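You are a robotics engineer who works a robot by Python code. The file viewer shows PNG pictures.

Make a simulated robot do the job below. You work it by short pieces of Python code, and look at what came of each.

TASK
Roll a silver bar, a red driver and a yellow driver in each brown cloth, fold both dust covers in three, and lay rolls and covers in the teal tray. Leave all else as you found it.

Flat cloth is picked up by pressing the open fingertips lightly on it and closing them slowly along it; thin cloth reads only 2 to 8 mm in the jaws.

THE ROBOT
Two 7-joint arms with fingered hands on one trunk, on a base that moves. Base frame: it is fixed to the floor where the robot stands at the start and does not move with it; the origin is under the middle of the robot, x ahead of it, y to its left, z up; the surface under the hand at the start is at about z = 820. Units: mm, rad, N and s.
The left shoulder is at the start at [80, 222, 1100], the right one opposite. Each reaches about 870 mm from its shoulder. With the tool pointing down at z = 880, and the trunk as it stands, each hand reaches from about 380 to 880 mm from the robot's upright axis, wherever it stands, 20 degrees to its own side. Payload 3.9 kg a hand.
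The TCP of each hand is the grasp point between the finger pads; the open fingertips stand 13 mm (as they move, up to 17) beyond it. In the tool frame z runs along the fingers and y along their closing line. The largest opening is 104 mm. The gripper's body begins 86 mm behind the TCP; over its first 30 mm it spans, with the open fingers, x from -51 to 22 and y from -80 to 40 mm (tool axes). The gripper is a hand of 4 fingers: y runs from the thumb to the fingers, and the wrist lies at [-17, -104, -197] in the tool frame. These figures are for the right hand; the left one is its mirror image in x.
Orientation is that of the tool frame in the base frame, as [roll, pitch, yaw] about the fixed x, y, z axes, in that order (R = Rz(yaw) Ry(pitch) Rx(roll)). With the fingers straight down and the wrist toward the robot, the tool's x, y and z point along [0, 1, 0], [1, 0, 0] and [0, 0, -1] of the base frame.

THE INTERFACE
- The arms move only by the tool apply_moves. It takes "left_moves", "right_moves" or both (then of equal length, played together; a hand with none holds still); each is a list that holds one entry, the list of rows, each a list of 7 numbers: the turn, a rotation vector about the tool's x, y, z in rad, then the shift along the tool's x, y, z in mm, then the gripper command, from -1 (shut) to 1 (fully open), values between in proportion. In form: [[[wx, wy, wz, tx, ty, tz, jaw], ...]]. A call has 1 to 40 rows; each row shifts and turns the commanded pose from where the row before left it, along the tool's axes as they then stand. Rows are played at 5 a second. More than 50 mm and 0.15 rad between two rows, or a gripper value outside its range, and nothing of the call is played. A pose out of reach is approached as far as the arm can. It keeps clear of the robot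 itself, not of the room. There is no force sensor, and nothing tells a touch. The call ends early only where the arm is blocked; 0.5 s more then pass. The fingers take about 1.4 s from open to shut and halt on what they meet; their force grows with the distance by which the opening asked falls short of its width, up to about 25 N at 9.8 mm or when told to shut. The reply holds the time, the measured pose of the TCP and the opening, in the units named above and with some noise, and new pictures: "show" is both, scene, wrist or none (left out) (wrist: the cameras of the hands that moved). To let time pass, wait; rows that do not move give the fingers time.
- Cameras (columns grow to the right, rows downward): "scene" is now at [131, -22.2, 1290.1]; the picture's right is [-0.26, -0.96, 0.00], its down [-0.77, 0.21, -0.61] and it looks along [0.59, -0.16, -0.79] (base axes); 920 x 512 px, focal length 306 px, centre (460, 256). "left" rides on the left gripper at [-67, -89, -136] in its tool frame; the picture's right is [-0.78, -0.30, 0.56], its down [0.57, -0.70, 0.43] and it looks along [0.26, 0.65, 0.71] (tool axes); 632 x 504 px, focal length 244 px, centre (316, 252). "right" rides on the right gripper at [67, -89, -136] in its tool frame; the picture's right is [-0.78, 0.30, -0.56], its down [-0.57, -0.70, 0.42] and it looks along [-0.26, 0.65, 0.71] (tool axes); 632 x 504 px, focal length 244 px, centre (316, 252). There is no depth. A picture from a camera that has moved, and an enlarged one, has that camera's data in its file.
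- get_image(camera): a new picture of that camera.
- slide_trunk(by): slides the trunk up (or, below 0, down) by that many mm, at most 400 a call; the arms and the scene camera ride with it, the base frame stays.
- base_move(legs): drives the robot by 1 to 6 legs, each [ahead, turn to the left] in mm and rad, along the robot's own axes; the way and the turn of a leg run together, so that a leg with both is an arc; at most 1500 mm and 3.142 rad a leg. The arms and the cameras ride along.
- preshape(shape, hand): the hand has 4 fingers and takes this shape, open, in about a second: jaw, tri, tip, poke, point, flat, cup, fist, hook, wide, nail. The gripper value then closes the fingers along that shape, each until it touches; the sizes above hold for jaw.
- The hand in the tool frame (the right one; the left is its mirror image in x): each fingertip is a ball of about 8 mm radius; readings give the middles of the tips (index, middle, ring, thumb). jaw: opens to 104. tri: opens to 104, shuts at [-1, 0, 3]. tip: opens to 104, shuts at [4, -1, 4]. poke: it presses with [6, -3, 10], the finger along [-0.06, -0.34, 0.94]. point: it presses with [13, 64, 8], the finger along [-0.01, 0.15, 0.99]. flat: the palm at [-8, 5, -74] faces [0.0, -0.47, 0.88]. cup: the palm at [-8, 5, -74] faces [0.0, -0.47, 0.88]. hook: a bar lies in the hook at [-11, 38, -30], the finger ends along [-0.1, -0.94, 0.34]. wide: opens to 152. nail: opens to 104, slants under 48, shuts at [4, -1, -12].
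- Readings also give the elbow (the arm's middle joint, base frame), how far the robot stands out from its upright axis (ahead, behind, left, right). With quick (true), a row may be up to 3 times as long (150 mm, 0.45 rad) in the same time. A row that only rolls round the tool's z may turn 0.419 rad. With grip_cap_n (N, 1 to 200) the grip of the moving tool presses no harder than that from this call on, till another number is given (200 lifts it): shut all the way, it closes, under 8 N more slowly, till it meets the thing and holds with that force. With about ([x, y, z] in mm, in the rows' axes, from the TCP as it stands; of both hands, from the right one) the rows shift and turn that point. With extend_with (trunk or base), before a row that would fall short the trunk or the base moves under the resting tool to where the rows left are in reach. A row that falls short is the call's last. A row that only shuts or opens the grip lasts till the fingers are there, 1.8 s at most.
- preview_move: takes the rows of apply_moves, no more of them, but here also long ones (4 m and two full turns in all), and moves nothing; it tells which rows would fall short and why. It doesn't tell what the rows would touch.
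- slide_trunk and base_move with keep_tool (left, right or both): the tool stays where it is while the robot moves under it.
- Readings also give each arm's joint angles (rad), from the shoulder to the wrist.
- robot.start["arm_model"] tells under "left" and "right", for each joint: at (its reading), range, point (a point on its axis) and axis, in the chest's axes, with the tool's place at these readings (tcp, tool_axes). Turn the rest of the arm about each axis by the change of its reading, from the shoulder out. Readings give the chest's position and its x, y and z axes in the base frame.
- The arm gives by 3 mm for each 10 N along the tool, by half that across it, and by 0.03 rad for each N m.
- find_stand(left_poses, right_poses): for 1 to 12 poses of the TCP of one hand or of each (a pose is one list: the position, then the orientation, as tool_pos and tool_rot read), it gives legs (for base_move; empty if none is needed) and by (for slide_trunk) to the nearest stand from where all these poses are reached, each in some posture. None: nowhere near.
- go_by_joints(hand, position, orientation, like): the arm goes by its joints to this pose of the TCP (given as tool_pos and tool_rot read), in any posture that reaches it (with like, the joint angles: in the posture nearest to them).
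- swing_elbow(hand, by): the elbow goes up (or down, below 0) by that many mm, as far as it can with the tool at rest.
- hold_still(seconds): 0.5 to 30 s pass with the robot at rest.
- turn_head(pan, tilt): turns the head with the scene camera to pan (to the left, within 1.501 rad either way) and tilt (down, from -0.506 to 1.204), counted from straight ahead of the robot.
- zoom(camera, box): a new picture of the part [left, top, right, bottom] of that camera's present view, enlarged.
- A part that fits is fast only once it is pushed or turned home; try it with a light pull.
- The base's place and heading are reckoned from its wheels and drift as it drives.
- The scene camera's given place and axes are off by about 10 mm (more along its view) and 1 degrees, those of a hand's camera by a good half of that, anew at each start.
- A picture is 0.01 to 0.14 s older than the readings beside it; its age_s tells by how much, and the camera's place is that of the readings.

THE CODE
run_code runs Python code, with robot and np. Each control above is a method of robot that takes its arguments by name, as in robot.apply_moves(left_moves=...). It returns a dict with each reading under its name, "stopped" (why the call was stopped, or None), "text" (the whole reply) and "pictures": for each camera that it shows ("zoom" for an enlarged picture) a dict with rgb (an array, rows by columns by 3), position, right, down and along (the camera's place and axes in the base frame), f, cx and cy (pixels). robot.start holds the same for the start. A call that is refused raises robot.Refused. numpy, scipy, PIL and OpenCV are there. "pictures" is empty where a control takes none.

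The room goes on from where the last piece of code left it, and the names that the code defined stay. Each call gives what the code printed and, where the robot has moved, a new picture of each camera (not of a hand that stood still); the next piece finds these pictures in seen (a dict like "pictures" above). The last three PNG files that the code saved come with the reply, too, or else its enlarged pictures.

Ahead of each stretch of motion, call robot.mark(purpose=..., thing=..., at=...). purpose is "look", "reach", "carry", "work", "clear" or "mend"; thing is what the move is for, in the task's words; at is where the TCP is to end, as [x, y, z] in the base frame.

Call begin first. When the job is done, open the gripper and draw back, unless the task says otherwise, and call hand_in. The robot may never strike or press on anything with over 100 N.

Request:
begin()

```text
The code runs in /workdir/runs/start0.
clock: 0.0
left_tool_pos: [483.6, 155.1, 958.6]
left_tool_rot: [-3.14, -0.007, 1.572]
left_grip_width: 103.7
left_shape: jaw
left_fingertips: [[-13.5, 58.9, 3.2], [10.8, 59.6, 4.3], [34.9, 59.2, -0.3], [-0.1, -59.5, 1.3]]
left_joint angles: [0.499, 0.611, -0.372, 2.431, 0.48, -2.004, 0.859]
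left_elbow: [238.0, 365.1, 902.0]
right_tool_pos: [479.0, -290.4, 1062.9]
right_tool_rot: [3.136, -0.004, 1.569]
right_grip_width: 103.5
right_shape: jaw
right_fingertips: [[12.2, 58.5, 2.8], [-10.2, 60.4, 4.6], [-35.4, 59.0, -0.1], [0.4, -60.3, 1.5]]
right_joint angles: [0.349, 1.395, 0.185, 2.375, 1.325, -1.632, 0.85]
right_elbow: [147.9, -503.0, 1070.0]
trunk travel left (down, up): [-550.0, 390.0]
robot x, y, heading: [1.8, -5.2, 0.002]
stands out: [560.0, 240.0, 440.0, 580.0]
chest position: [0.3, -0.1, 1097.1]
chest axes: [[1.0, 0.0, -0.0001], [0.0, 1.0, 0.0001], [0.0001, -0.0001, 1.0]]
head pan, tilt: [-0.267, 0.916]
at 0 s; pictures: scene, right, left
```

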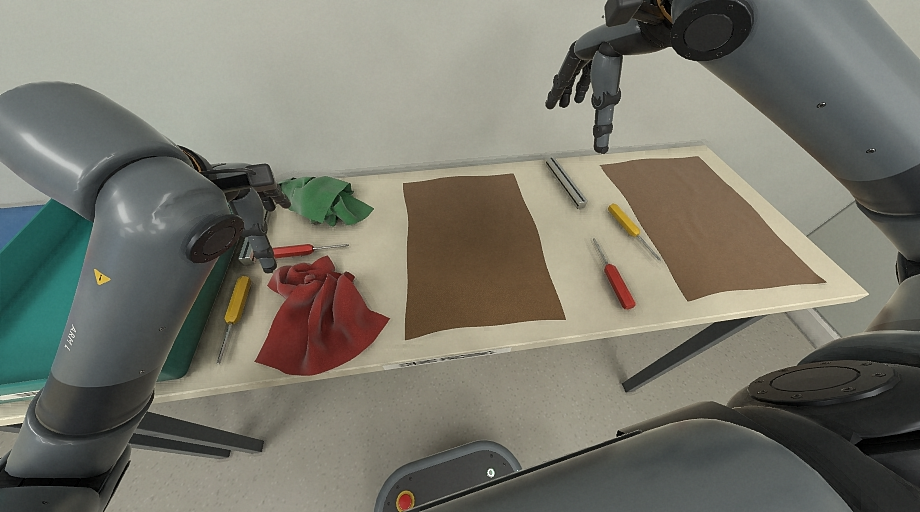

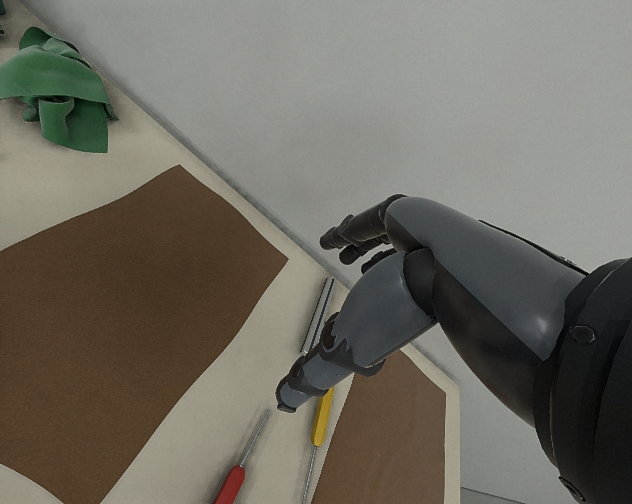

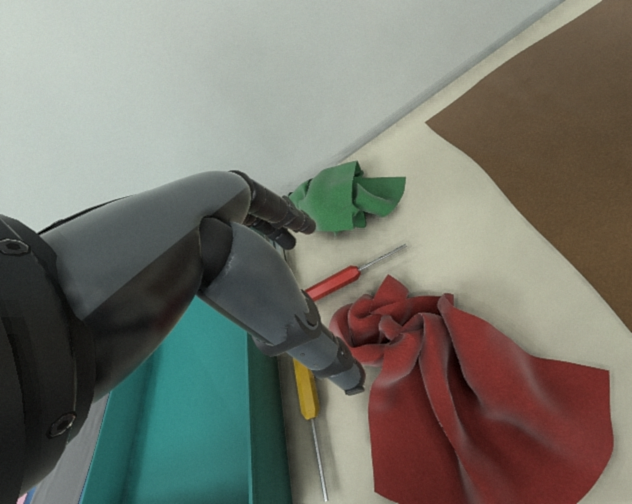

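```python
import json
print(robot.start.keys())
for k,v in robot.start.items():
    if k not in ('pictures','text'): print(k, v)
for k,p in robot.start['pictures'].items():
    print(k,{a:b for a,b in p.items() if a!='rgb'})
r=robot.zoom(camera='scene',box=[0,130,460,400])
r=robot.zoom(camera='scene',box=[380,120,880,400])
```

```text
dict_keys(['stopped', 'text', 'clock', 'left_tool_pos', 'left_tool_rot', 'left_grip_width', 'left_shape', 'left_fingertips', 'left_joint angles', 'left_elbow', 'right_tool_pos', 'right_tool_rot', 'right_grip_width', 'right_shape', 'right_fingertips', 'right_joint angles', 'right_elbow', 'trunk travel left (down, up)', 'robot x, y, heading', 'stands out', 'chest position', 'chest axes', 'head pan, tilt', 'pictures', 'arm_model'])
stopped None
clock 0.0
left_tool_pos [483.6, 155.1, 958.6]
left_tool_rot [-3.14, -0.007, 1.572]
left_grip_width 103.7
left_shape jaw
left_fingertips [[-13.5, 58.9, 3.2], [10.8, 59.6, 4.3], [34.9, 59.2, -0.3], [-0.1, -59.5, 1.3]]
left_joint angles [0.499, 0.611, -0.372, 2.431, 0.48, -2.004, 0.859]
left_elbow [238.0, 365.1, 902.0]
right_tool_pos [479.0, -290.4, 1062.9]
right_tool_rot [3.136, -0.004, 1.569]
right_grip_width 103.5
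right_shape jaw
right_fingertips [[12.2, 58.5, 2.8], [-10.2, 60.4, 4.6], [-35.4, 59.0, -0.1], [0.4, -60.3, 1.5]]
right_joint angles [0.349, 1.395, 0.185, 2.375, 1.325, -1.632, 0.85]
right_elbow [147.9, -503.0, 1070.0]
trunk travel left (down, up) [-550.0, 390.0]
robot x, y, heading [1.8, -5.2, 0.002]
stands out [560.0, 240.0, 440.0, 580.0]
chest position [0.3, -0.1, 1097.1]
chest axes [[1.0, 0.0, -0.0001], [0.0, 1.0, 0.0001], [0.0001, -0.0001, 1.0]]
head pan, tilt [-0.267, 0.916]
arm_model {'left': {'at': [0.49899, 0.61087, -0.37228, 2.43072, 0.47944, -2.00329, 0.85835], 'range': [[-1.15192, 2.96706], [-0.40143, 2.56563], [-2.56563, 2.56563], [0.03491, 2.51327], [-2.86234, 2.86234], [-2.00713, 2.00713], [-3.00197, 3.00197]], 'point': [[69.8, 153.6, 0.1], [79.7, 222.4, 2.5], [119.2, 269.2, -59.0], [237.4, 365.4, -195.5], [290.3, 290.6, -129.1], [379.2, 170.4, 58.4], [412.2, 170.8, 14.4]], 'axis': [[0.0, -0.9554, -0.2955], [0.878, -0.1414, 0.4574], [-0.4558, -0.5392, 0.7082], [-0.183, -0.7219, -0.6674], [-0.2231, 0.6916, -0.687], [-0.6041, -0.6512, -0.4594], [-0.6012, -0.0061, 0.7991]], 'slides': [False, False, False, False, False, False, False], 'tcp': [483.5, 155.1, -138.3], 'tool_axes': [[-0.0011, 1.0, 0.0069], [1.0, 0.0011, -0.0008], [-0.0008, 0.0069, -1.0]]}, 'right': {'at': [0.34941, 1.39382, 0.1857, 2.37592, 1.32436, -1.63118, 0.85032], 'range': [[-1.15192, 2.96706], [-0.40143, 2.56563], [-2.56563, 2.56563], [0.03491, 2.51327], [-2.86234, 2.86234], [-2.00713, 2.00713], [-3.00197, 3.00197]], 'point': [[69.8, -153.5, 0.1], [76.9, -222.6, 1.3], [90.5, -307.3, -11.7], [148.2, -503.0, -27.2], [223.2, -440.2, 29.4], [373.0, -307.5, 161.6], [406.3, -307.4, 117.9]], 'axis': [[0.0, -0.9553, 0.2956], [-0.9395, -0.1012, -0.3272], [0.1572, -0.9762, -0.1495], [-0.4725, -0.2072,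 0.8566], [0.4877, 0.7482, 0.4499], [0.5967, -0.6618, 0.4538], [0.6067, 0.002, -0.7949]], 'slides': [False, False, False, False, False, False, False], 'tcp': [478.6, -290.2, -34.3], 'tool_axes': [[0.001, 1.0, 0.0032], [1.0, -0.001, 0.0061], [0.0061, 0.0032, -1.0]]}}
scene {'position': array([ 131. ,  -22.2, 1290.1]), 'right': array([-0.2647, -0.9643,  0.    ]), 'down': array([-0.7653,  0.2101, -0.6084]), 'along': array([ 0.5867, -0.161 , -0.7936]), 'f': 306.4, 'cx': 460.0, 'cy': 256.0, 'age_s': 0.079}
right {'position': array([ 389.4, -224.3, 1198.7]), 'right': array([ 0.2921, -0.7779,  0.5563]), 'down': array([-0.6996, -0.5705, -0.4304]), 'along': array([ 0.6521, -0.2635, -0.7108]), 'f': 243.8, 'cx': 316.0, 'cy': 252.0, 'age_s': 0.09}
left {'position': array([ 395. ,   86.6, 1094.4]), 'right': array([-0.2962, -0.7723, -0.5619]), 'down': array([-0.7025,  0.5747, -0.4198]), 'along': array([ 0.6472,  0.2704, -0.7127]), 'f': 243.8, 'cx': 316.0, 'cy': 252.0, 'age_s': 0.071}
at 0 s; pictures: 002_zoom.png, 003_zoom.png
```

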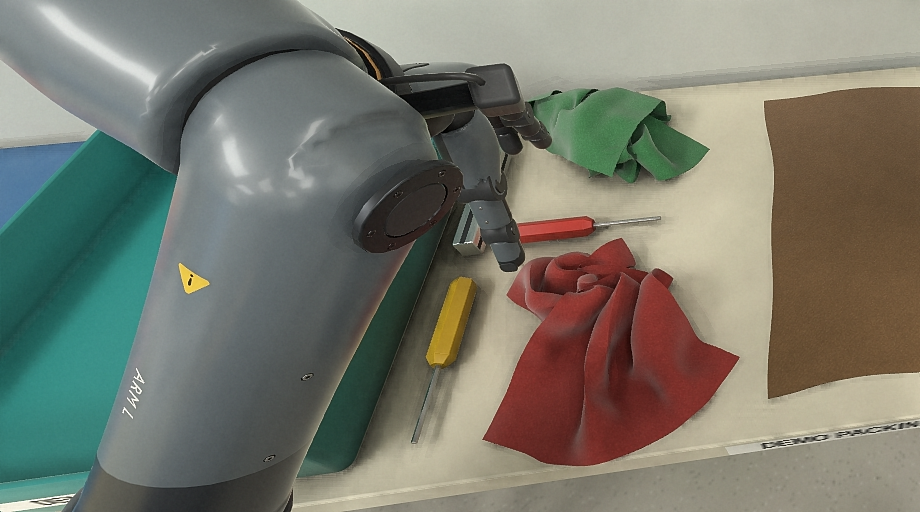

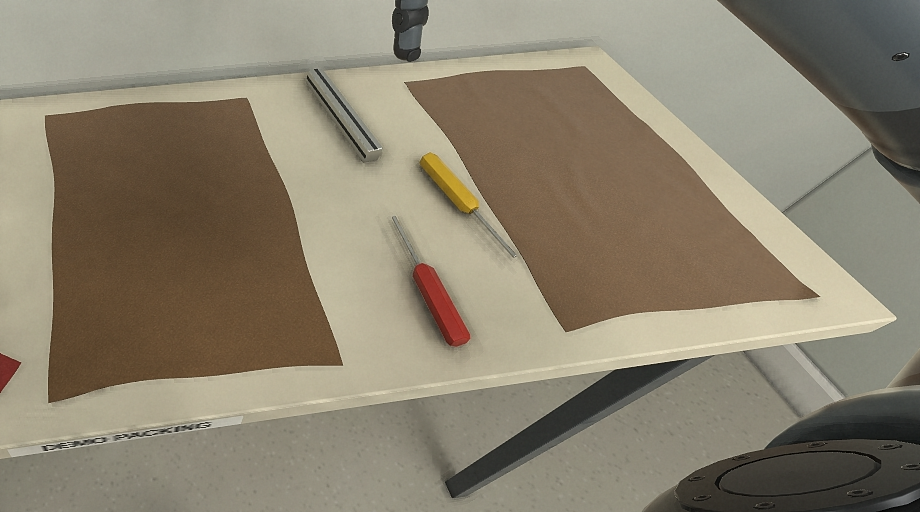

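```python
S0=robot.start['pictures']
robot.mark(purpose='look',thing='dust covers and teal tray',at=[483.6,155.1,958.6])
r=robot.turn_head(pan=0.85,tilt=0.85)
print(r['text'])
S1=r['pictures']['scene']
print({a:b for a,b in S1.items() if a!='rgb'})
```

```text
clock: 1.8
left_tool_pos: [483.6, 155.1, 958.7]
left_tool_rot: [-3.14, -0.007, 1.572]
left_grip_width: 103.7
left_shape: jaw
left_fingertips: [[-13.5, 58.9, 3.2], [10.8, 59.6, 4.3], [34.9, 59.2, -0.3], [-0.1, -59.5, 1.3]]
left_joint angles: [0.499, 0.611, -0.372, 2.431, 0.48, -2.004, 0.859]
left_elbow: [238.0, 365.1, 902.0]
right_tool_pos: [479.0, -290.4, 1062.9]
right_tool_rot: [3.136, -0.004, 1.569]
right_grip_width: 103.5
right_shape: jaw
right_fingertips: [[12.2, 58.5, 2.8], [-10.2, 60.4, 4.6], [-35.4, 59.0, -0.1], [0.4, -60.3, 1.5]]
right_joint angles: [0.349, 1.395, 0.185, 2.375, 1.325, -1.632, 0.85]
right_elbow: [147.9, -503.0, 1070.0]
trunk travel left (down, up): [-550.0, 390.0]
robot x, y, heading: [1.8, -5.2, 0.002]
stands out: [560.0, 240.0, 440.0, 580.0]
chest position: [0.2, -0.1, 1097.1]
chest axes: [[1.0, 0.0, -0.0001], [0.0, 1.0, 0.0001], [0.0001, -0.0001, 1.0]]
head pan, tilt: [0.85, 0.85]
{'position': array([ 108.4,   66.1, 1295.9]), 'right': array([ 7.511e-01, -6.601e-01, -1.000e-04]), 'down': array([-0.4959, -0.5642, -0.6601]), 'along': array([ 0.4357,  0.4959, -0.7511]), 'f': 306.4, 'cx': 460.0, 'cy': 256.0, 'age_s': 0.098}
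at 2 s; pictures: scene
```

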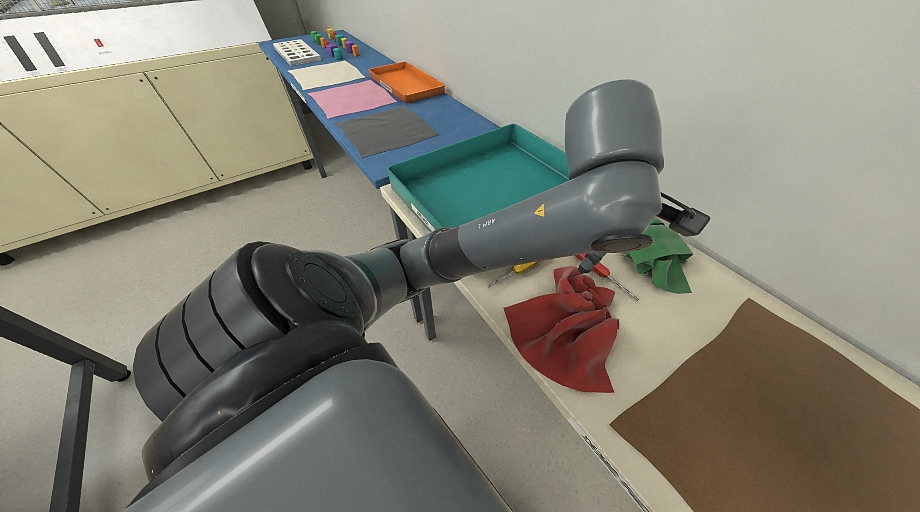

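```python
r=robot.zoom(camera='scene',box=[250,10,530,190])
Z1=r['pictures']['zoom']
r=robot.zoom(camera='scene',box=[370,110,590,260])
r=robot.zoom(camera='scene',box=[480,200,740,400])
```

```text
at 2 s; pictures: 006_zoom.png, 007_zoom.png, 008_zoom.png
```

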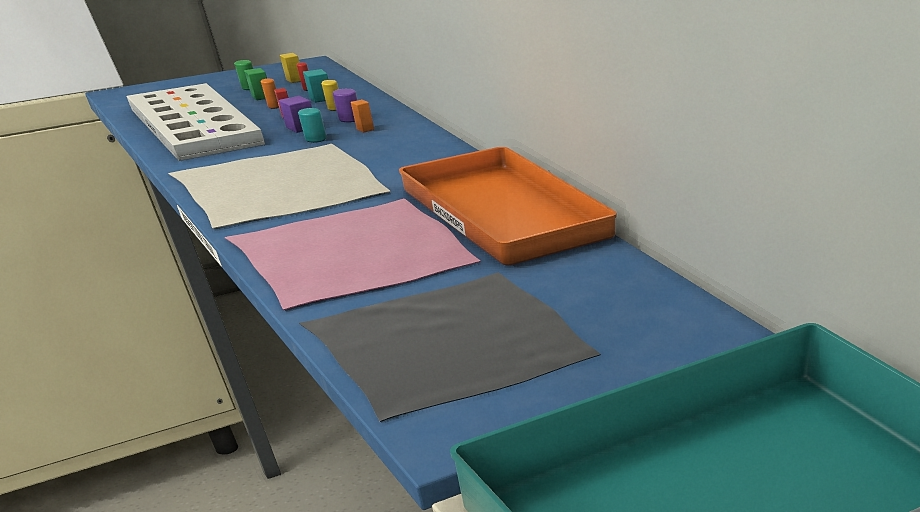

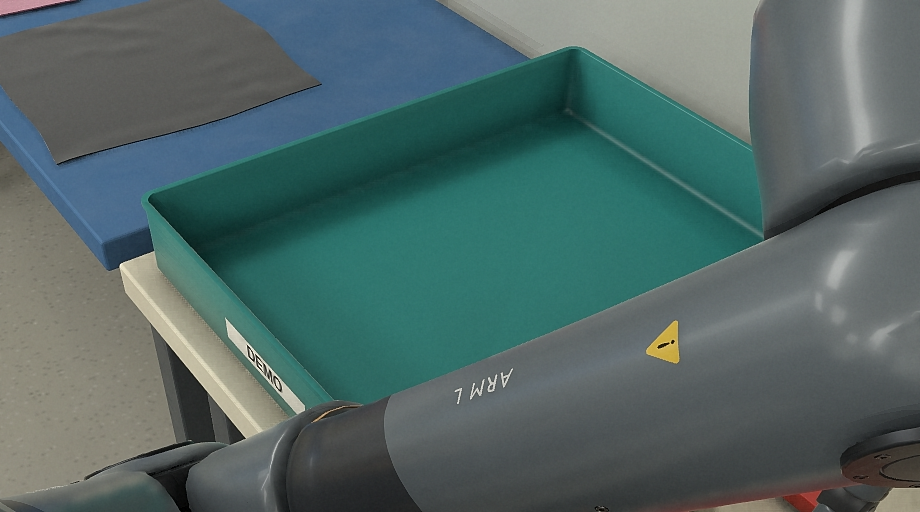

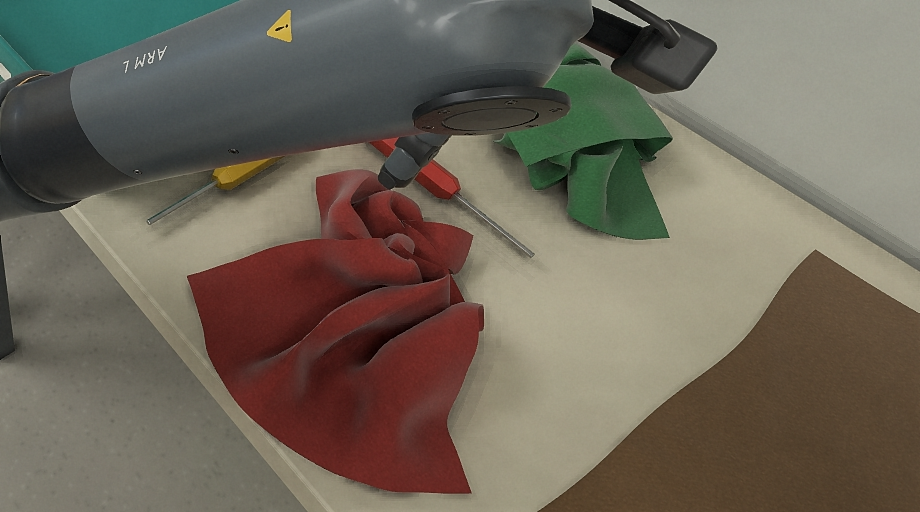

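```python
r=robot.zoom(camera='scene',box=[280,60,340,110])
r=robot.zoom(camera='scene',box=[365,55,445,105])
r=robot.zoom(camera='scene',box=[0,0,320,200])
```

```text
at 2 s; pictures: 009_zoom.png, 010_zoom.png, 011_zoom.png
```

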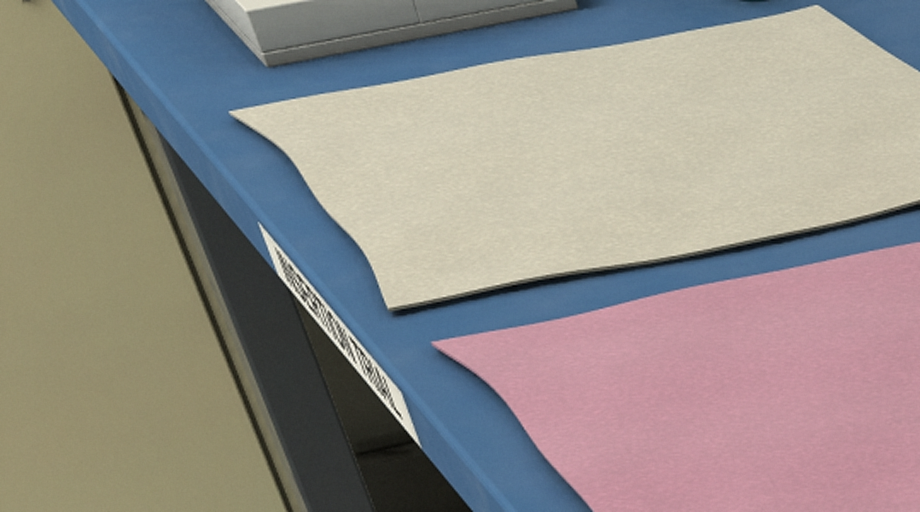

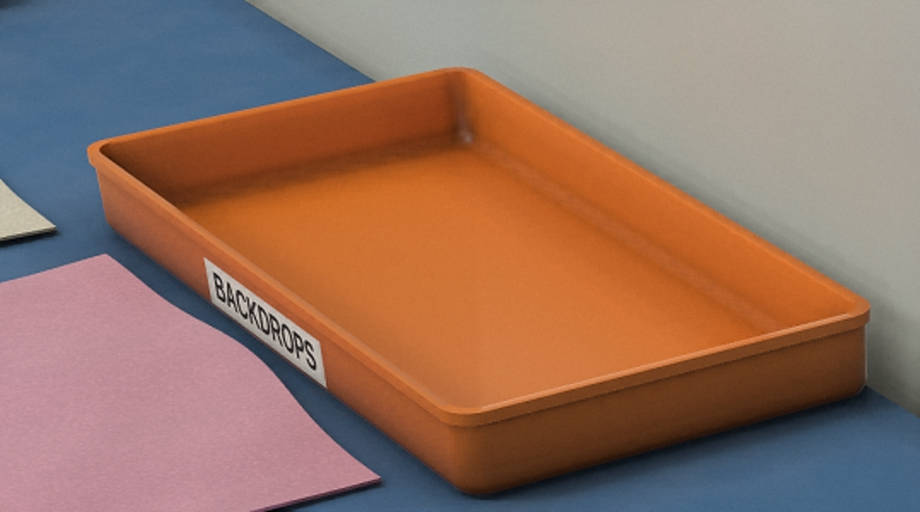

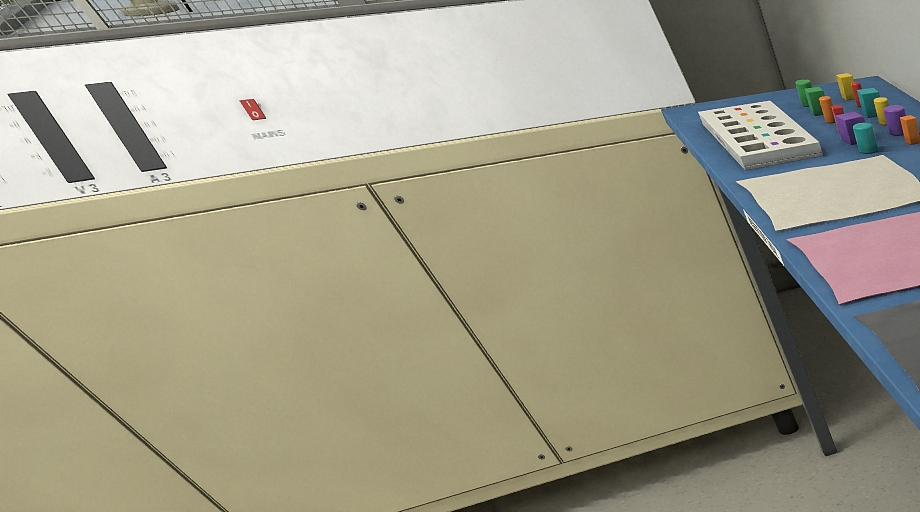

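```python
import cv2
from PIL import Image, ImageDraw
from scipy.spatial.transform import Rotation as Rot, Slerp
np.set_printoptions(precision=1,suppress=True,linewidth=160)
def ray(p,u,v):
    d=np.array(p['along'])+np.array(p['right'])*(u-p['cx'])/p['f']+np.array(p['down'])*(v-p['cy'])/p['f']
    return np.array(p['position'],float),d/np.linalg.norm(d)
def bp(p,u,v,z=820):
    o,d=ray(p,u,v); return o+d*(z-o[2])/d[2]
def proj(p,X):
    X=np.asarray(X,float)-np.array(p['position']); zc=X@np.array(p['along'])
    return np.stack([p['cx']+p['f']*(X@np.array(p['right']))/zc,p['cy']+p['f']*(X@np.array(p['down']))/zc],-1)
def tri(*obs):
    A=np.zeros((3,3));b=np.zeros(3);rs=[]
    for p,u,v in obs:
        o,d=ray(p,u,v);M=np.eye(3)-np.outer(d,d);A+=M;b+=M@o;rs.append((o,M))
    X=np.linalg.solve(A,b)
    return X,[round(float(np.linalg.norm(M@(X-o))),1) for o,M in rs]
def ortho(p,x0,x1,y0,y1,z=820,s=1.0,grid=50,name=None,pts=None):
    # picture: up = +x, left = +y
    H=int((x1-x0)*s);W=int((y1-y0)*s)
    xs=x1-(np.arange(H)+.5)/s; ys=y1-(np.arange(W)+.5)/s
    X=np.stack(np.broadcast_arrays(xs[:,None],ys[None,:],np.full((1,1),float(z))),-1)
    uv=proj(p,X).astype(np.float32)
    zc=(X-np.array(p['position']))@np.array(p['along'])
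    uv[zc<=0]=-10
    im=cv2.remap(np.ascontiguousarray(p['rgb']),uv[...,0]-.5,uv[...,1]-.5,cv2.INTER_CUBIC)
    raw=im.copy()
    if grid:
        ov=im.copy()
        for x in range(int(np.ceil(x0/grid))*grid,int(x1)+1,grid):
            r=int((x1-x)*s);cv2.line(ov,(0,r),(W,r),(0,0,255),1)
        for y in range(int(np.ceil(y0/grid))*grid,int(y1)+1,grid):
            c=int((y1-y)*s);cv2.line(ov,(c,0),(c,H),(0,0,255),1)
        im=cv2.addWeighted(ov,.3,im,.7,0)
        for x in range(int(np.ceil(x0/grid))*grid,int(x1)+1,grid):
            r=int((x1-x)*s);cv2.putText(im,str(x),(2,r-2),0,.4,(0,0,160),1,cv2.LINE_AA)
        for y in range(int(np.ceil(y0/grid))*grid,int(y1)+1,grid):
            c=int((y1-y)*s);cv2.putText(im,str(y),(c+2,12),0,.4,(0,0,160),1,cv2.LINE_AA)
    if pts is not None:
        for q in pts: cv2.circle(im,(int((y1-q[1])*s),int((x1-q[0])*s)),3,(255,0,255),-1)
    if name: Image.fromarray(im).save(name)
    return raw
ortho(S0['scene'],250,800,-950,650,s=1.0,name='o0.png')
ortho(S1,250,800,-300,900,s=1.2,name='o1.png')
# table height by triangulation of brown corner
print(tri((S0['scene'],403,183.5),(S1,749,297),(S0['left'],426,123),(S0['right'],179,164)))
print(tri((S0['scene'],405,339),(S1,610,425)))
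print(tri((S0['scene'],514,173.5),(S0['right'],289,259)))
print(tri((S0['scene'],390,318),(S1,613,392),(S0['left'],609,371)))
print(tri((S0['scene'],374,208.5),(S1,692,293),(S0['left'],405,177),(S0['right'],107,152)))
```

```text
(array([721.1, -51. , 817.7]), [6.6, 2.2, 4.1, 7.1])
(array([328.4,   9.7, 839.8]), [3.0, 3.0])
(array([ 683.8, -314.7,  819.2]), [5.1, 5.1])
(array([383.5,  26.3, 817.4]), [4.1, 4.1, 5.7])
(array([656.6,  23.8, 815.3]), [6.6, 1.4, 5.1, 6.5])
at 2 s; pictures: o0.png, o1.png
```

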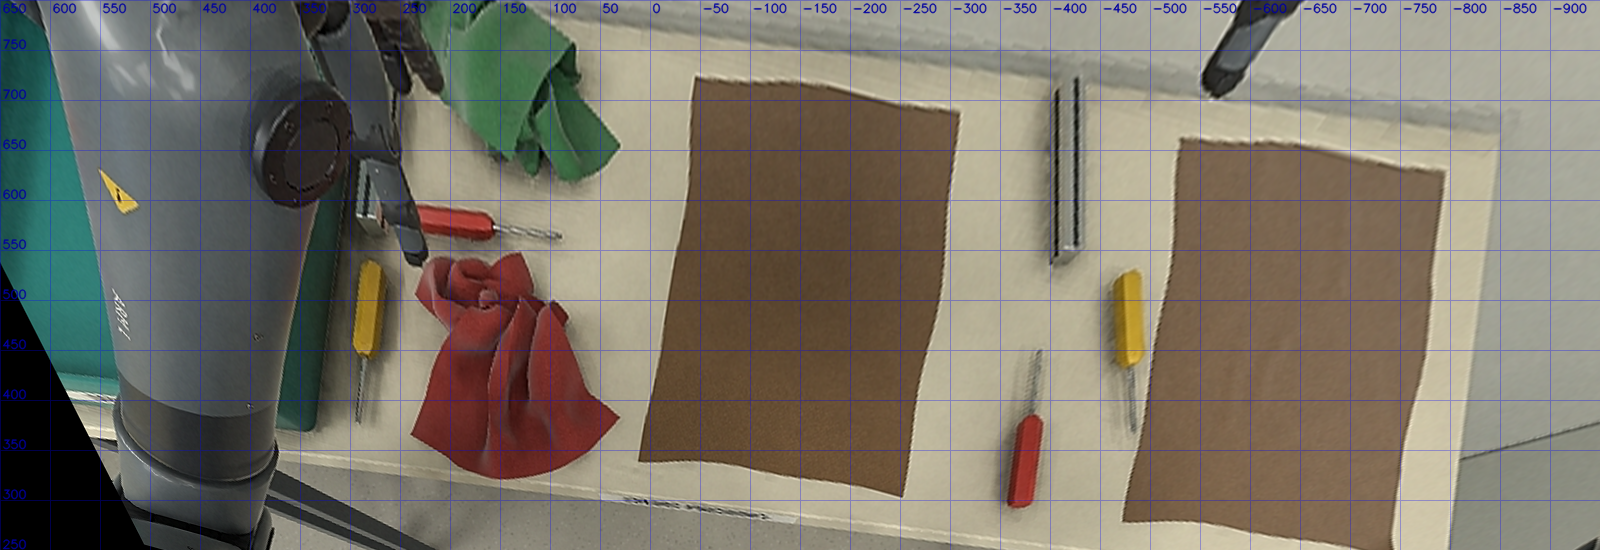

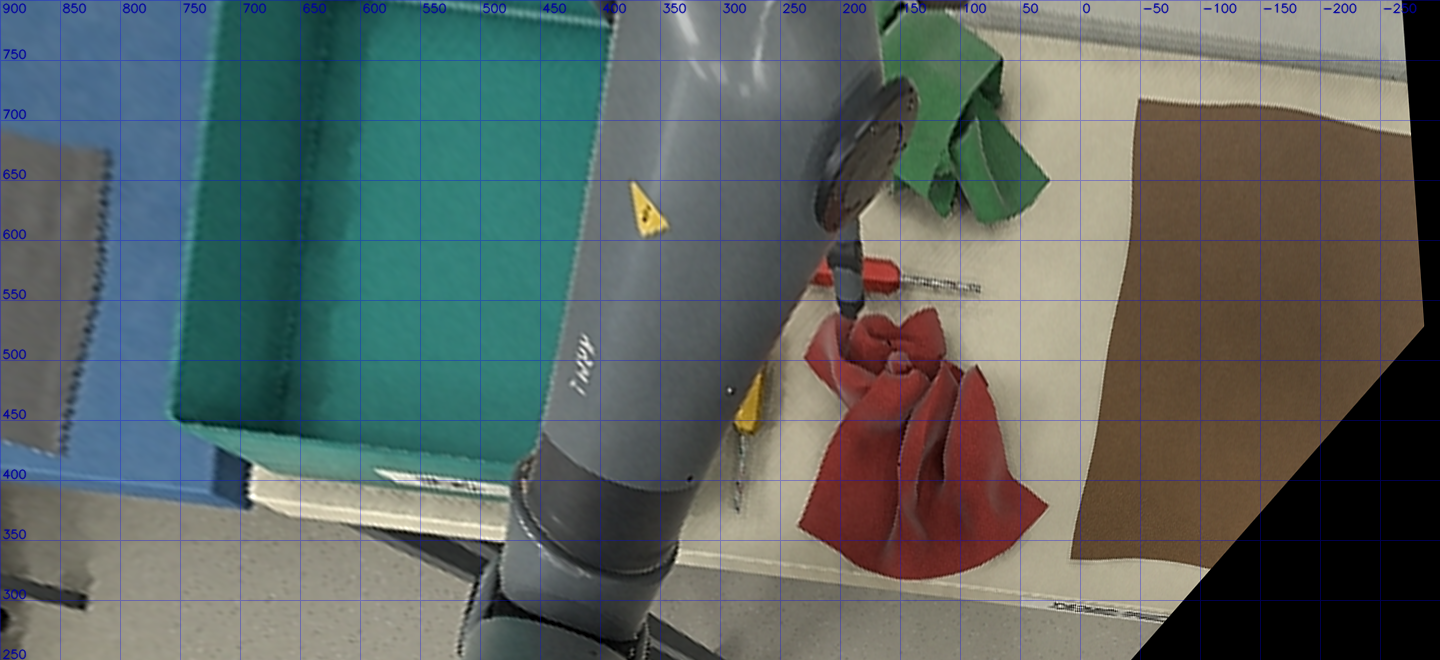

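```python
import os
print(os.cpu_count())
from scipy.optimize import least_squares
AM=robot.start['arm_model']
def fk(h,q,full=False):
    m=AM[h];R=np.eye(3);t=np.zeros(3);P=[]
    for i in range(7):
        a=np.array(m['axis'][i]);a=a/np.linalg.norm(a);p=np.array(m['point'][i])
        P.append(R@p+t)
        Ri=Rot.from_rotvec(a*(q[i]-m['at'][i])).as_matrix()
        t=R@(p-Ri@p)+t;R=R@Ri
    X=R@np.array(m['tcp'])+t;Rt=R@np.array(m['tool_axes']).T
    return (X,Rt,np.array(P)) if full else (X,Rt)
def ik(h,X,R,q0=None,marg=0.05):
    m=AM[h];rg=np.array(m['range']);lo=rg[:,0]+marg;hi=rg[:,1]-marg
    q0=np.clip(m['at'] if q0 is None else q0,lo+1e-3,hi-1e-3)
    def f(q):
        x,r=fk(h,q);return np.r_[(x-X),200*Rot.from_matrix(r.T@R).as_rotvec(),0.5*(q-q0)]
    s=least_squares(f,q0,bounds=(lo,hi),max_nfev=60)
    return s.x,np.linalg.norm(s.fun[:3]),np.linalg.norm(s.fun[3:6])/200
RD=np.array([[0,1,0],[1,0,0],[0,0,-1.]]).T
def ori(yaw=0,lean=0,tilt=0):
    # yaw: heading of tool y (deg); lean>0: wrist goes toward tool +y (top leans forward); tilt>0: top leans to the left
    return Rot.from_euler('z',yaw,degrees=True).as_matrix()@Rot.from_euler('y',lean,degrees=True).as_matrix()@Rot.from_euler('x',-tilt,degrees=True).as_matrix()@RD
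print(ori(0,30)[:,2],ori(0,0,30)[:,2])
for dz in (0,100,200):
  for x in (400,480,560,640,720,800):
    out=[]
    for y in (-60,-200):
        q=None;ok=[]
        for lean in (-45,-30,0,15,30,45,60,75):
            q,e,a=ik('right',np.array([x,y,845-1097-dz]),ori(0,lean),q)
            if e<2 and a<.02: ok.append(lean)
        out.append(ok)
    print(dz,x,out)
print('foot of other table',bp(S1,125,378,0),bp(S1,60,510,0),bp(S1,430,338,0),bp(S0['scene'],628,390,0),bp(S0['scene'],262,450,0),bp(S0['scene'],480,441,250))
```

```text
2
[-0.5  0.  -0.9] [ 0.  -0.5 -0.9]
0 400 [[-45, -30, 0, 15, 30, 45, 60, 75], [-45]]
0 480 [[-45, -30, 0, 15, 30, 45, 60, 75], [-45, -30, 0, 15, 30, 45, 60, 75]]
0 560 [[-45, -30, 0, 15, 30, 45, 60], [-45, -30, 0, 15, 30, 45, 60, 75]]
0 640 [[-45, -30, 0, 15, 30, 45], [-45, -30, 0, 15, 30, 45]]
0 720 [[-45, -30, 0, 15], [-45, -30, 0, 15, 30]]
0 800 [[-45, -30, 0], [-45, -30, 0]]
100 400 [[-45, -30, 0, 15, 30, 45, 60, 75], [-45, -30, 0, 15, 30, 45, 60, 75]]
100 480 [[-45, -30, 0, 15, 30, 45, 60, 75], [-45, -30, 0, 15, 30, 45, 60, 75]]
100 560 [[-45, -30, 0, 15, 30, 45, 60], [-45, -30, 0, 15, 30, 45, 60]]
100 640 [[-45, -30, 0, 15, 30], [-45, -30, 0, 15, 30, 45]]
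100 720 [[-45, -30, 0, 15], [-45, -30, 0, 15]]
100 800 [[-45, -30, 0], [-45, -30, 0]]
200 400 [[-45, -30, 0, 15, 30, 45, 60, 75], [-45, -30, 0, 15, 30, 45, 60, 75]]
200 480 [[-45, -30, 0, 15, 30, 45, 60], [-45, -30, 0, 15, 30, 45, 60, 75]]
200 560 [[-45, -30, 0, 15, 30, 45], [-45, -30, 0, 15, 30, 45]]
200 640 [[-45, -30, 0, 15, 30], [-45, -30, 0, 15, 30]]
200 720 [[-45, -30, 0], [-45, -30, 0, 15]]
200 800 [[], [-30]]
foot of other table [-636.8 1335.3    0. ] [-845.9  954.5    0. ] [428.9 638.2   0. ] [ 261.1 -750.     0. ] [430.  629.2   0. ] [ 227.2 -109.2  250. ]
at 2 s; pictures: none, as the robot has not moved
```

```python
ZL1=robot.zoom(camera='left',box=[230,140,440,340])['pictures']['zoom']
ZL2=robot.zoom(camera='left',box=[270,260,632,504])['pictures']['zoom']
ZR1=robot.zoom(camera='right',box=[0,10,170,170])['pictures']['zoom']
print({a:b for a,b in ZL1.items() if a!='rgb'},ZL1['rgb'].shape)
```

```text
{'position': array([ 395. ,   86.6, 1094.4]), 'right': array([-0.3, -0.8, -0.6]), 'down': array([-0.7,  0.6, -0.4]), 'along': array([ 0.6,  0.3, -0.7]), 'f': 614.3, 'cx': 268.1, 'cy': 282.2, 'age_s': 0.09} (504, 632, 3)
at 2 s; pictures: 012_zoom.png, 013_zoom.png, 014_zoom.png
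```

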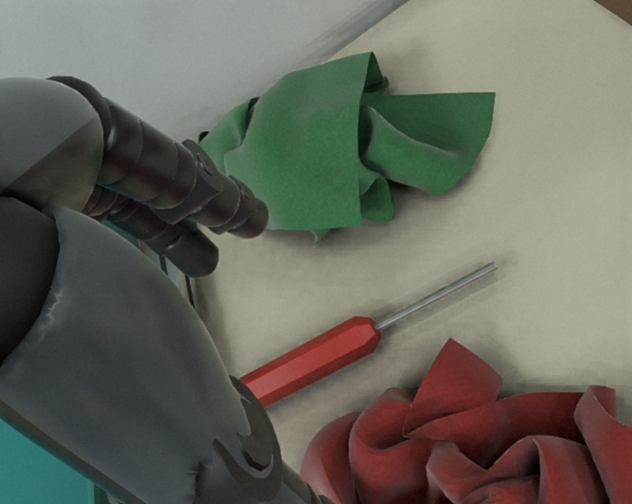

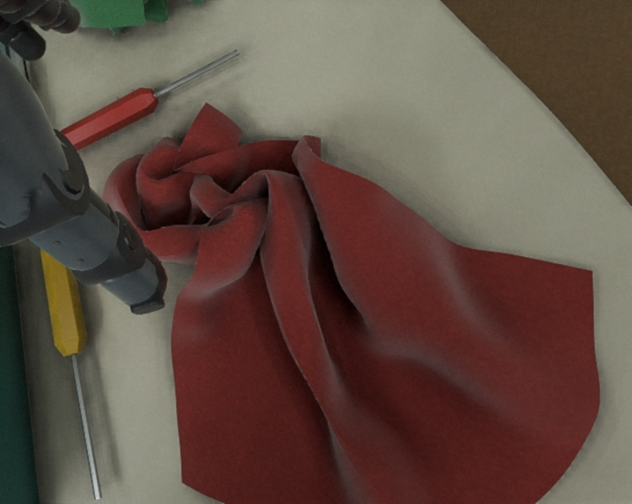

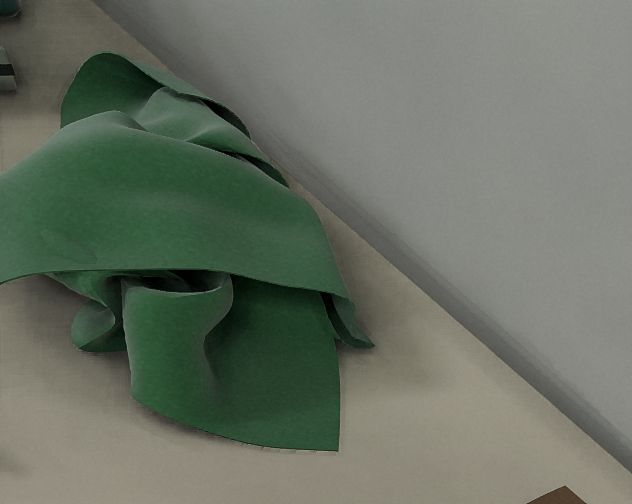

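```python
def Rrpy(rpy): return Rot.from_euler('xyz',rpy).as_matrix()
LAST=dict(robot.start)
CMD={h:[np.array(robot.start[h+'_tool_pos']),Rrpy(robot.start[h+'_tool_rot']),1.0] for h in('left','right')}
r=robot.preview_move(left_moves=[[[0,0,0.5,100,0,0,1]]])
print(r['text']); print(r.keys())
r=robot.find_stand(left_poses=[[660,280,830,np.pi,0,0],[440,-130,830,np.pi,0,1.43],[330,-20,825,np.pi,0,1.43]],right_poses=[[310,-220,825,np.pi,0,1.43],[680,-270,825,np.pi,0,1.43]])
print(r['text'])
```

```text
every row is in reach
left fingertips at the last pose, as now bent (base frame): [[530.0, 216.0, 956.0], [541.0, 236.0, 955.0], [553.0, 257.0, 959.0], [431.0, 284.0, 959.0]]
dict_keys(['stopped', 'text', 'every row is in reach', 'left fingertips at the last pose, as now bent (base frame)', 'pictures'])
legs: [[0.0, 0.464], [167.7, 0.0], [0.0, -0.464]]
by: 200.0
at 2 s; pictures: scene
```

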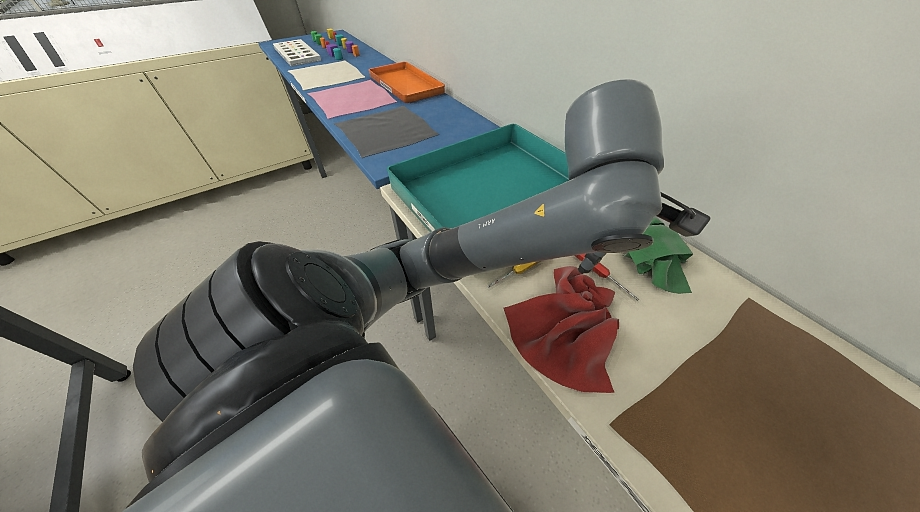

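```python
np.set_printoptions(precision=2,suppress=True,linewidth=160)
def chest(bx,by,hd,dz): return np.array([bx,by,1097.+dz]),Rot.from_euler('z',hd).as_matrix()
def test(h,poses,st,q=None):
    c,Rc=chest(*st)
    for nm,X,R in poses:
        q,e,a=ik(h,Rc.T@(np.array(X)-c),Rc.T@R,q)
        P=fk(h,q,True)[2]
        print(h,nm,'err %.1f %.3f'%(e,a),q,'elbow',(Rc@P[3]+c).round())
st=(-105,2,-0.13,100)
test('left',[('yel',[480,272,832],ori(-96)),('place',[470,-130,832],ori(-8)),('red',[570,195,832],ori(-5)),('place',[450,-130,832],ori(-8,-25)),('bar',[655,272,832],ori(-96)),('edge',[350,-25,825],ori(-8)),('over',[520,-45,860],ori(-8,45)),('far',[700,-75,825],ori(-8))],st)
test('right',[('edge',[323,-222,825],ori(-8)),('over',[490,-245,860],ori(-8,45)),('far',[675,-275,825],ori(-8)),('roll',[460,-140,845],ori(-8,-30)),('roll',[460,-140,845],ori(-8,60))],st)
```

```text
left yel err 0.0 0.000 [ 0.41  0.65  0.    1.4   1.3  -1.75 -1.38] elbow [ 156.  358. 1001.]
left place err 0.1 0.000 [ 0.68  0.22 -0.98  1.51  0.1  -1.39  1.15] elbow [199. 202. 985.]
left red err 0.0 0.000 [ 0.41  0.76 -0.53  1.64  0.47 -1.09  0.68] elbow [ 153.  373. 1010.]
left place err 0.0 0.000 [ 0.45  0.25 -1.1   1.58 -0.54 -1.21  1.39] elbow [144. 229. 946.]
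left bar err 32.1 0.176 [ 1.12  0.62 -0.61  0.36  1.59 -1.38 -1.76] elbow [ 284.  275. 1135.]
left edge err 0.0 0.000 [-0.04  0.11 -0.76  2.02 -0.38 -1.44  0.71] elbow [  5. 223. 907.]
left over err 0.0 0.000 [ 1.25  0.   -0.56  0.43  0.77 -1.63  0.49] elbow [ 266.   96. 1122.]
left far err 14.1 0.052 [ 1.39  0.05 -1.99  0.36  1.55 -0.55  0.91] elbow [ 268.   98. 1125.]
right edge err 0.0 0.000 [ 0.07  0.9  -0.77  2.28  0.08 -1.28  1.11] elbow [ -52. -444. 1003.]
right over err 0.0 0.000 [ 1.    0.37 -0.61  0.9   0.89 -1.75  0.48] elbow [ 202. -303. 1077.]
right far err 0.6 0.002 [ 1.3   0.27 -1.65  0.36  1.49 -0.59  0.55] elbow [ 232. -250. 1123.]
right roll err 0.0 0.000 [ 0.83  0.84 -1.54  1.87 -0.36 -1.23  1.92] elbow [ 121. -423. 1071.]
right roll err 1.2 0.007 [ 1.32  0.12 -1.21  0.37  1.55 -1.68  0.48] elbow [ 234. -203. 1131.]
at 2 s; pictures: none, as the robot has not moved
```

```python
for st in [(0,0,0,100),(0,0,0,180),(-30,0,-0.13,150)]:
    print(st)
    test('left',[('yel',[480,272,832],ori(-96)),('place',[470,-130,832],ori(-8)),('red',[570,195,832],ori(-5)),('place',[450,-130,832],ori(-8,-25)),('bar',[655,272,832],ori(-96)),('edge',[350,-25,825],ori(-8)),('over',[520,-45,860],ori(-8,45)),('far',[700,-75,825],ori(-8))],st)
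    test('right',[('edge',[323,-222,825],ori(-8)),('over',[490,-245,860],ori(-8,45)),('far',[675,-275,825],ori(-8)),('roll',[460,-140,845],ori(-8,-30)),('roll',[460,-140,845],ori(-8,60))],st)
```

```text
(0, 0, 0, 100)
left yel err 0.0 0.000 [ 0.21  0.57 -0.01  1.78  1.28 -1.81 -1.28] elbow [161. 375. 965.]
left place err 0.0 0.000 [ 0.26 -0.14 -0.94  1.62 -0.37 -1.46  0.87] elbow [158. 156. 927.]
left red err 0.0 0.000 [ 0.15  0.33 -0.32  1.9   0.15 -1.31  0.38] elbow [145. 306. 928.]
left place err 0.0 0.000 [ 0.11  0.05 -1.14  1.67 -0.87 -1.16  1.21] elbow [113. 209. 910.]
left bar err 0.0 0.000 [ 1.02  0.43 -0.12  0.52  1.11 -1.66 -1.71] elbow [ 347.  291. 1097.]
left edge err 0.0 0.000 [-0.32  0.06 -1.01  2.13 -0.63 -1.39  0.66] elbow [ -7. 211. 916.]
left over err 0.0 0.000 [ 0.81 -0.16 -0.43  1.12  0.36 -1.96  0.61] elbow [ 287.  133. 1014.]
left far err 0.0 0.000 [ 0.9  -0.1  -0.63  0.83  0.08 -1.04  0.74] elbow [ 304.  140. 1029.]
right edge err 9.1 0.030 [-0.86 -0.35 -0.45  2.46 -0.44 -1.09 -0.08] elbow [-96. -92. 991.]
right over err 14.3 0.021 [ 0.72 -0.35  0.66  1.43 -0.64 -1.96 -0.22] elbow [ 260. -117.  996.]
right far err 0.0 0.000 [ 0.69 -0.31  0.64  1.33 -0.43 -1.12 -0.19] elbow [ 259. -129.  989.]
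right roll err 0.0 0.000 [-0.73 -0.35 -0.51  2.1  -0.89 -0.42  0.42] elbow [-71. -97. 972.]
right roll err 39.7 0.171 [ 1.16 -0.35  1.31  0.77 -1.03 -1.96 -0.03] elbow [ 319. -101. 1076.]
(0, 0, 0, 180)
left yel err 0.0 0.000 [ 0.19  0.56 -0.12  1.61  1.23 -1.64 -1.43] elbow [ 155.  371. 1041.]
left place err 0.0 0.000 [ 0.13 -0.2  -0.88  1.42 -0.5  -1.21  0.86] elbow [ 123.  142. 1003.]
left red err 0.0 0.000 [ 0.1   0.31 -0.37  1.72  0.1  -1.08  0.39] elbow [ 129.  300. 1003.]
left place err 0.0 0.000 [ 0.07  0.04 -1.12  1.44 -1.   -1.    1.41] elbow [103. 207. 989.]
left bar err 10.5 0.058 [ 1.03  0.47 -0.64  0.36  1.58 -1.39 -1.83] elbow [ 347.  287. 1174.]
left edge err 0.0 0.000 [-0.35  0.1  -0.97  1.94 -0.64 -1.16  0.77] elbow [-16. 225. 998.]
left over err 0.0 0.000 [ 0.78 -0.19 -0.46  0.92  0.32 -1.74  0.56] elbow [ 279.  128. 1089.]
left far err 0.0 0.000 [ 0.99 -0.19 -0.75  0.4   0.13 -0.73  0.84] elbow [ 304.  107. 1129.]
right edge err 0.0 0.000 [-0.44  1.03 -0.77  2.3  -0.37 -1.02  1.39] elbow [ -18. -455. 1124.]
right over err 0.0 0.000 [ 0.5   0.8  -0.68  1.61  1.03 -1.64  0.77] elbow [ 227. -403. 1106.]
right far err 0.0 0.000 [ 0.53  0.67 -0.76  1.29  0.38 -0.87  0.87] elbow [ 239. -371. 1087.]
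right roll err 0.0 0.000 [-0.02  0.75 -1.04  1.9  -0.93 -1.09  1.76] elbow [  79. -402. 1048.]
right roll err 0.0 0.000 [ 0.52  0.37 -0.56  1.38  0.87 -1.93  0.78] elbow [ 246. -298. 1054.]
(-30, 0, -0.13, 150)
left yel err 0.0 0.000 [ 0.12  0.79 -0.09  1.66  1.44 -1.55 -1.36] elbow [ 157.  405. 1048.]
left place err 0.0 0.000 [ 0.25 -0.04 -0.83  1.56 -0.36 -1.34  0.93] elbow [152. 164. 972.]
left red err 0.0 0.000 [ 0.08  0.47 -0.29  1.8   0.19 -1.13  0.48] elbow [137. 326. 988.]
left place err 0.0 0.000 [ 0.09  0.11 -1.02  1.57 -0.9  -1.08  1.35] elbow [112. 213. 959.]
left bar err 7.8 0.043 [ 1.01  0.61 -0.56  0.36  1.58 -1.45 -1.82] elbow [ 348.  280. 1156.]
left edge err 0.0 0.000 [-0.27  0.18 -0.9   2.05 -0.55 -1.29  0.83] elbow [  9. 247. 964.]
left over err 0.0 0.000 [ 0.77 -0.06 -0.35  1.04  0.34 -1.84  0.56] elbow [ 279.  126. 1055.]
left far err 0.0 0.000 [ 0.88 -0.02 -0.56  0.67  0.06 -0.89  0.75] elbow [ 298.  122. 1078.]
right edge err 0.0 0.000 [-0.21  0.91 -0.81  2.31 -0.18 -1.14  1.16] elbow [ -53. -439. 1055.]
right over err 0.0 0.000 [ 0.69  0.5  -0.62  1.35  0.88 -1.78  0.63] elbow [ 211. -355. 1067.]
right far err 0.0 0.000 [ 0.75  0.42 -0.74  1.02  0.42 -0.88  0.69] elbow [ 227. -330. 1069.]
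right roll err 0.0 0.000 [ 0.05  0.57 -0.97  1.85 -0.84 -0.99  1.51] elbow [  25. -369.  992.]
right roll err 0.0 0.000 [ 0.76  0.19 -0.59  1.09  0.83 -1.94  0.68] elbow [ 237. -267. 1057.]
at 2 s; pictures: none, as the robot has not moved
```

```python
LOG=[]
def sync(r,hands=('left','right')):
    for h in hands:
        CMD[h][0]=np.array(r[h+'_tool_pos'],float);CMD[h][1]=Rrpy(r[h+'_tool_rot'])
def rep(r,hands=('left','right')):
    global LAST
    LAST=r;LOG.append({k:v for k,v in r.items() if k not in('pictures','text')})
    print('t',r['clock'],'stopped',r['stopped'],'chest',r['chest position'])
    for h in hands:
        X=np.array(r[h+'_tool_pos']);R=Rrpy(r[h+'_tool_rot'])
        print(' ',h,X,'d',X-CMD[h][0],'dR',np.degrees(Rot.from_matrix(R@CMD[h][1].T).as_rotvec()).round(1),'w',r[h+'_grip_width'],'elb',r[h+'_elbow'],'q',r[h+'_joint angles'])
        print('    tips',r[h+'_fingertips'],'z',[round(float((X+R@np.array(t))[2]),1) for t in r[h+'_fingertips']])
robot.mark(purpose='reach',thing='red driver',at=[483.6,155.1,958.6])
r=robot.slide_trunk(by=120,keep_tool='left');sync(r);rep(r)
r=robot.turn_head(pan=0.0,tilt=1.0);rep(r,())
S2=r['pictures']['scene']
```

```text
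t 4.2 stopped None chest [0.1, 0.0, 1217.4]
  left [483.7 155.3 957.7] d [0. 0. 0.] dR [0. 0. 0.] w 103.7 elb [159.0, 386.9, 994.0] q [0.218, 0.672, -0.543, 2.365, 0.243, -1.649, 0.864]
    tips [[-13.5, 58.9, 3.2], [10.8, 59.6, 4.3], [34.9, 59.2, -0.3], [-0.1, -59.5, 1.3]] z [954.3, 953.4, 958.3, 956.5]
  right [ 479.4 -290.3 1182.2] d [0. 0. 0.] dR [0. 0. 0.] w 103.5 elb [147.9, -502.9, 1189.8] q [0.349, 1.395, 0.183, 2.375, 1.323, -1.628, 0.85]
    tips [[12.2, 58.5, 2.8], [-10.2, 60.4, 4.6], [-35.1, 59.9, -0.1], [0.4, -60.3, 1.5]] z [1179.8, 1177.9, 1182.5, 1180.4]
t 5.7 stopped None chest [0.1, 0.0, 1217.4]
at 6 s; pictures: scene, right
```

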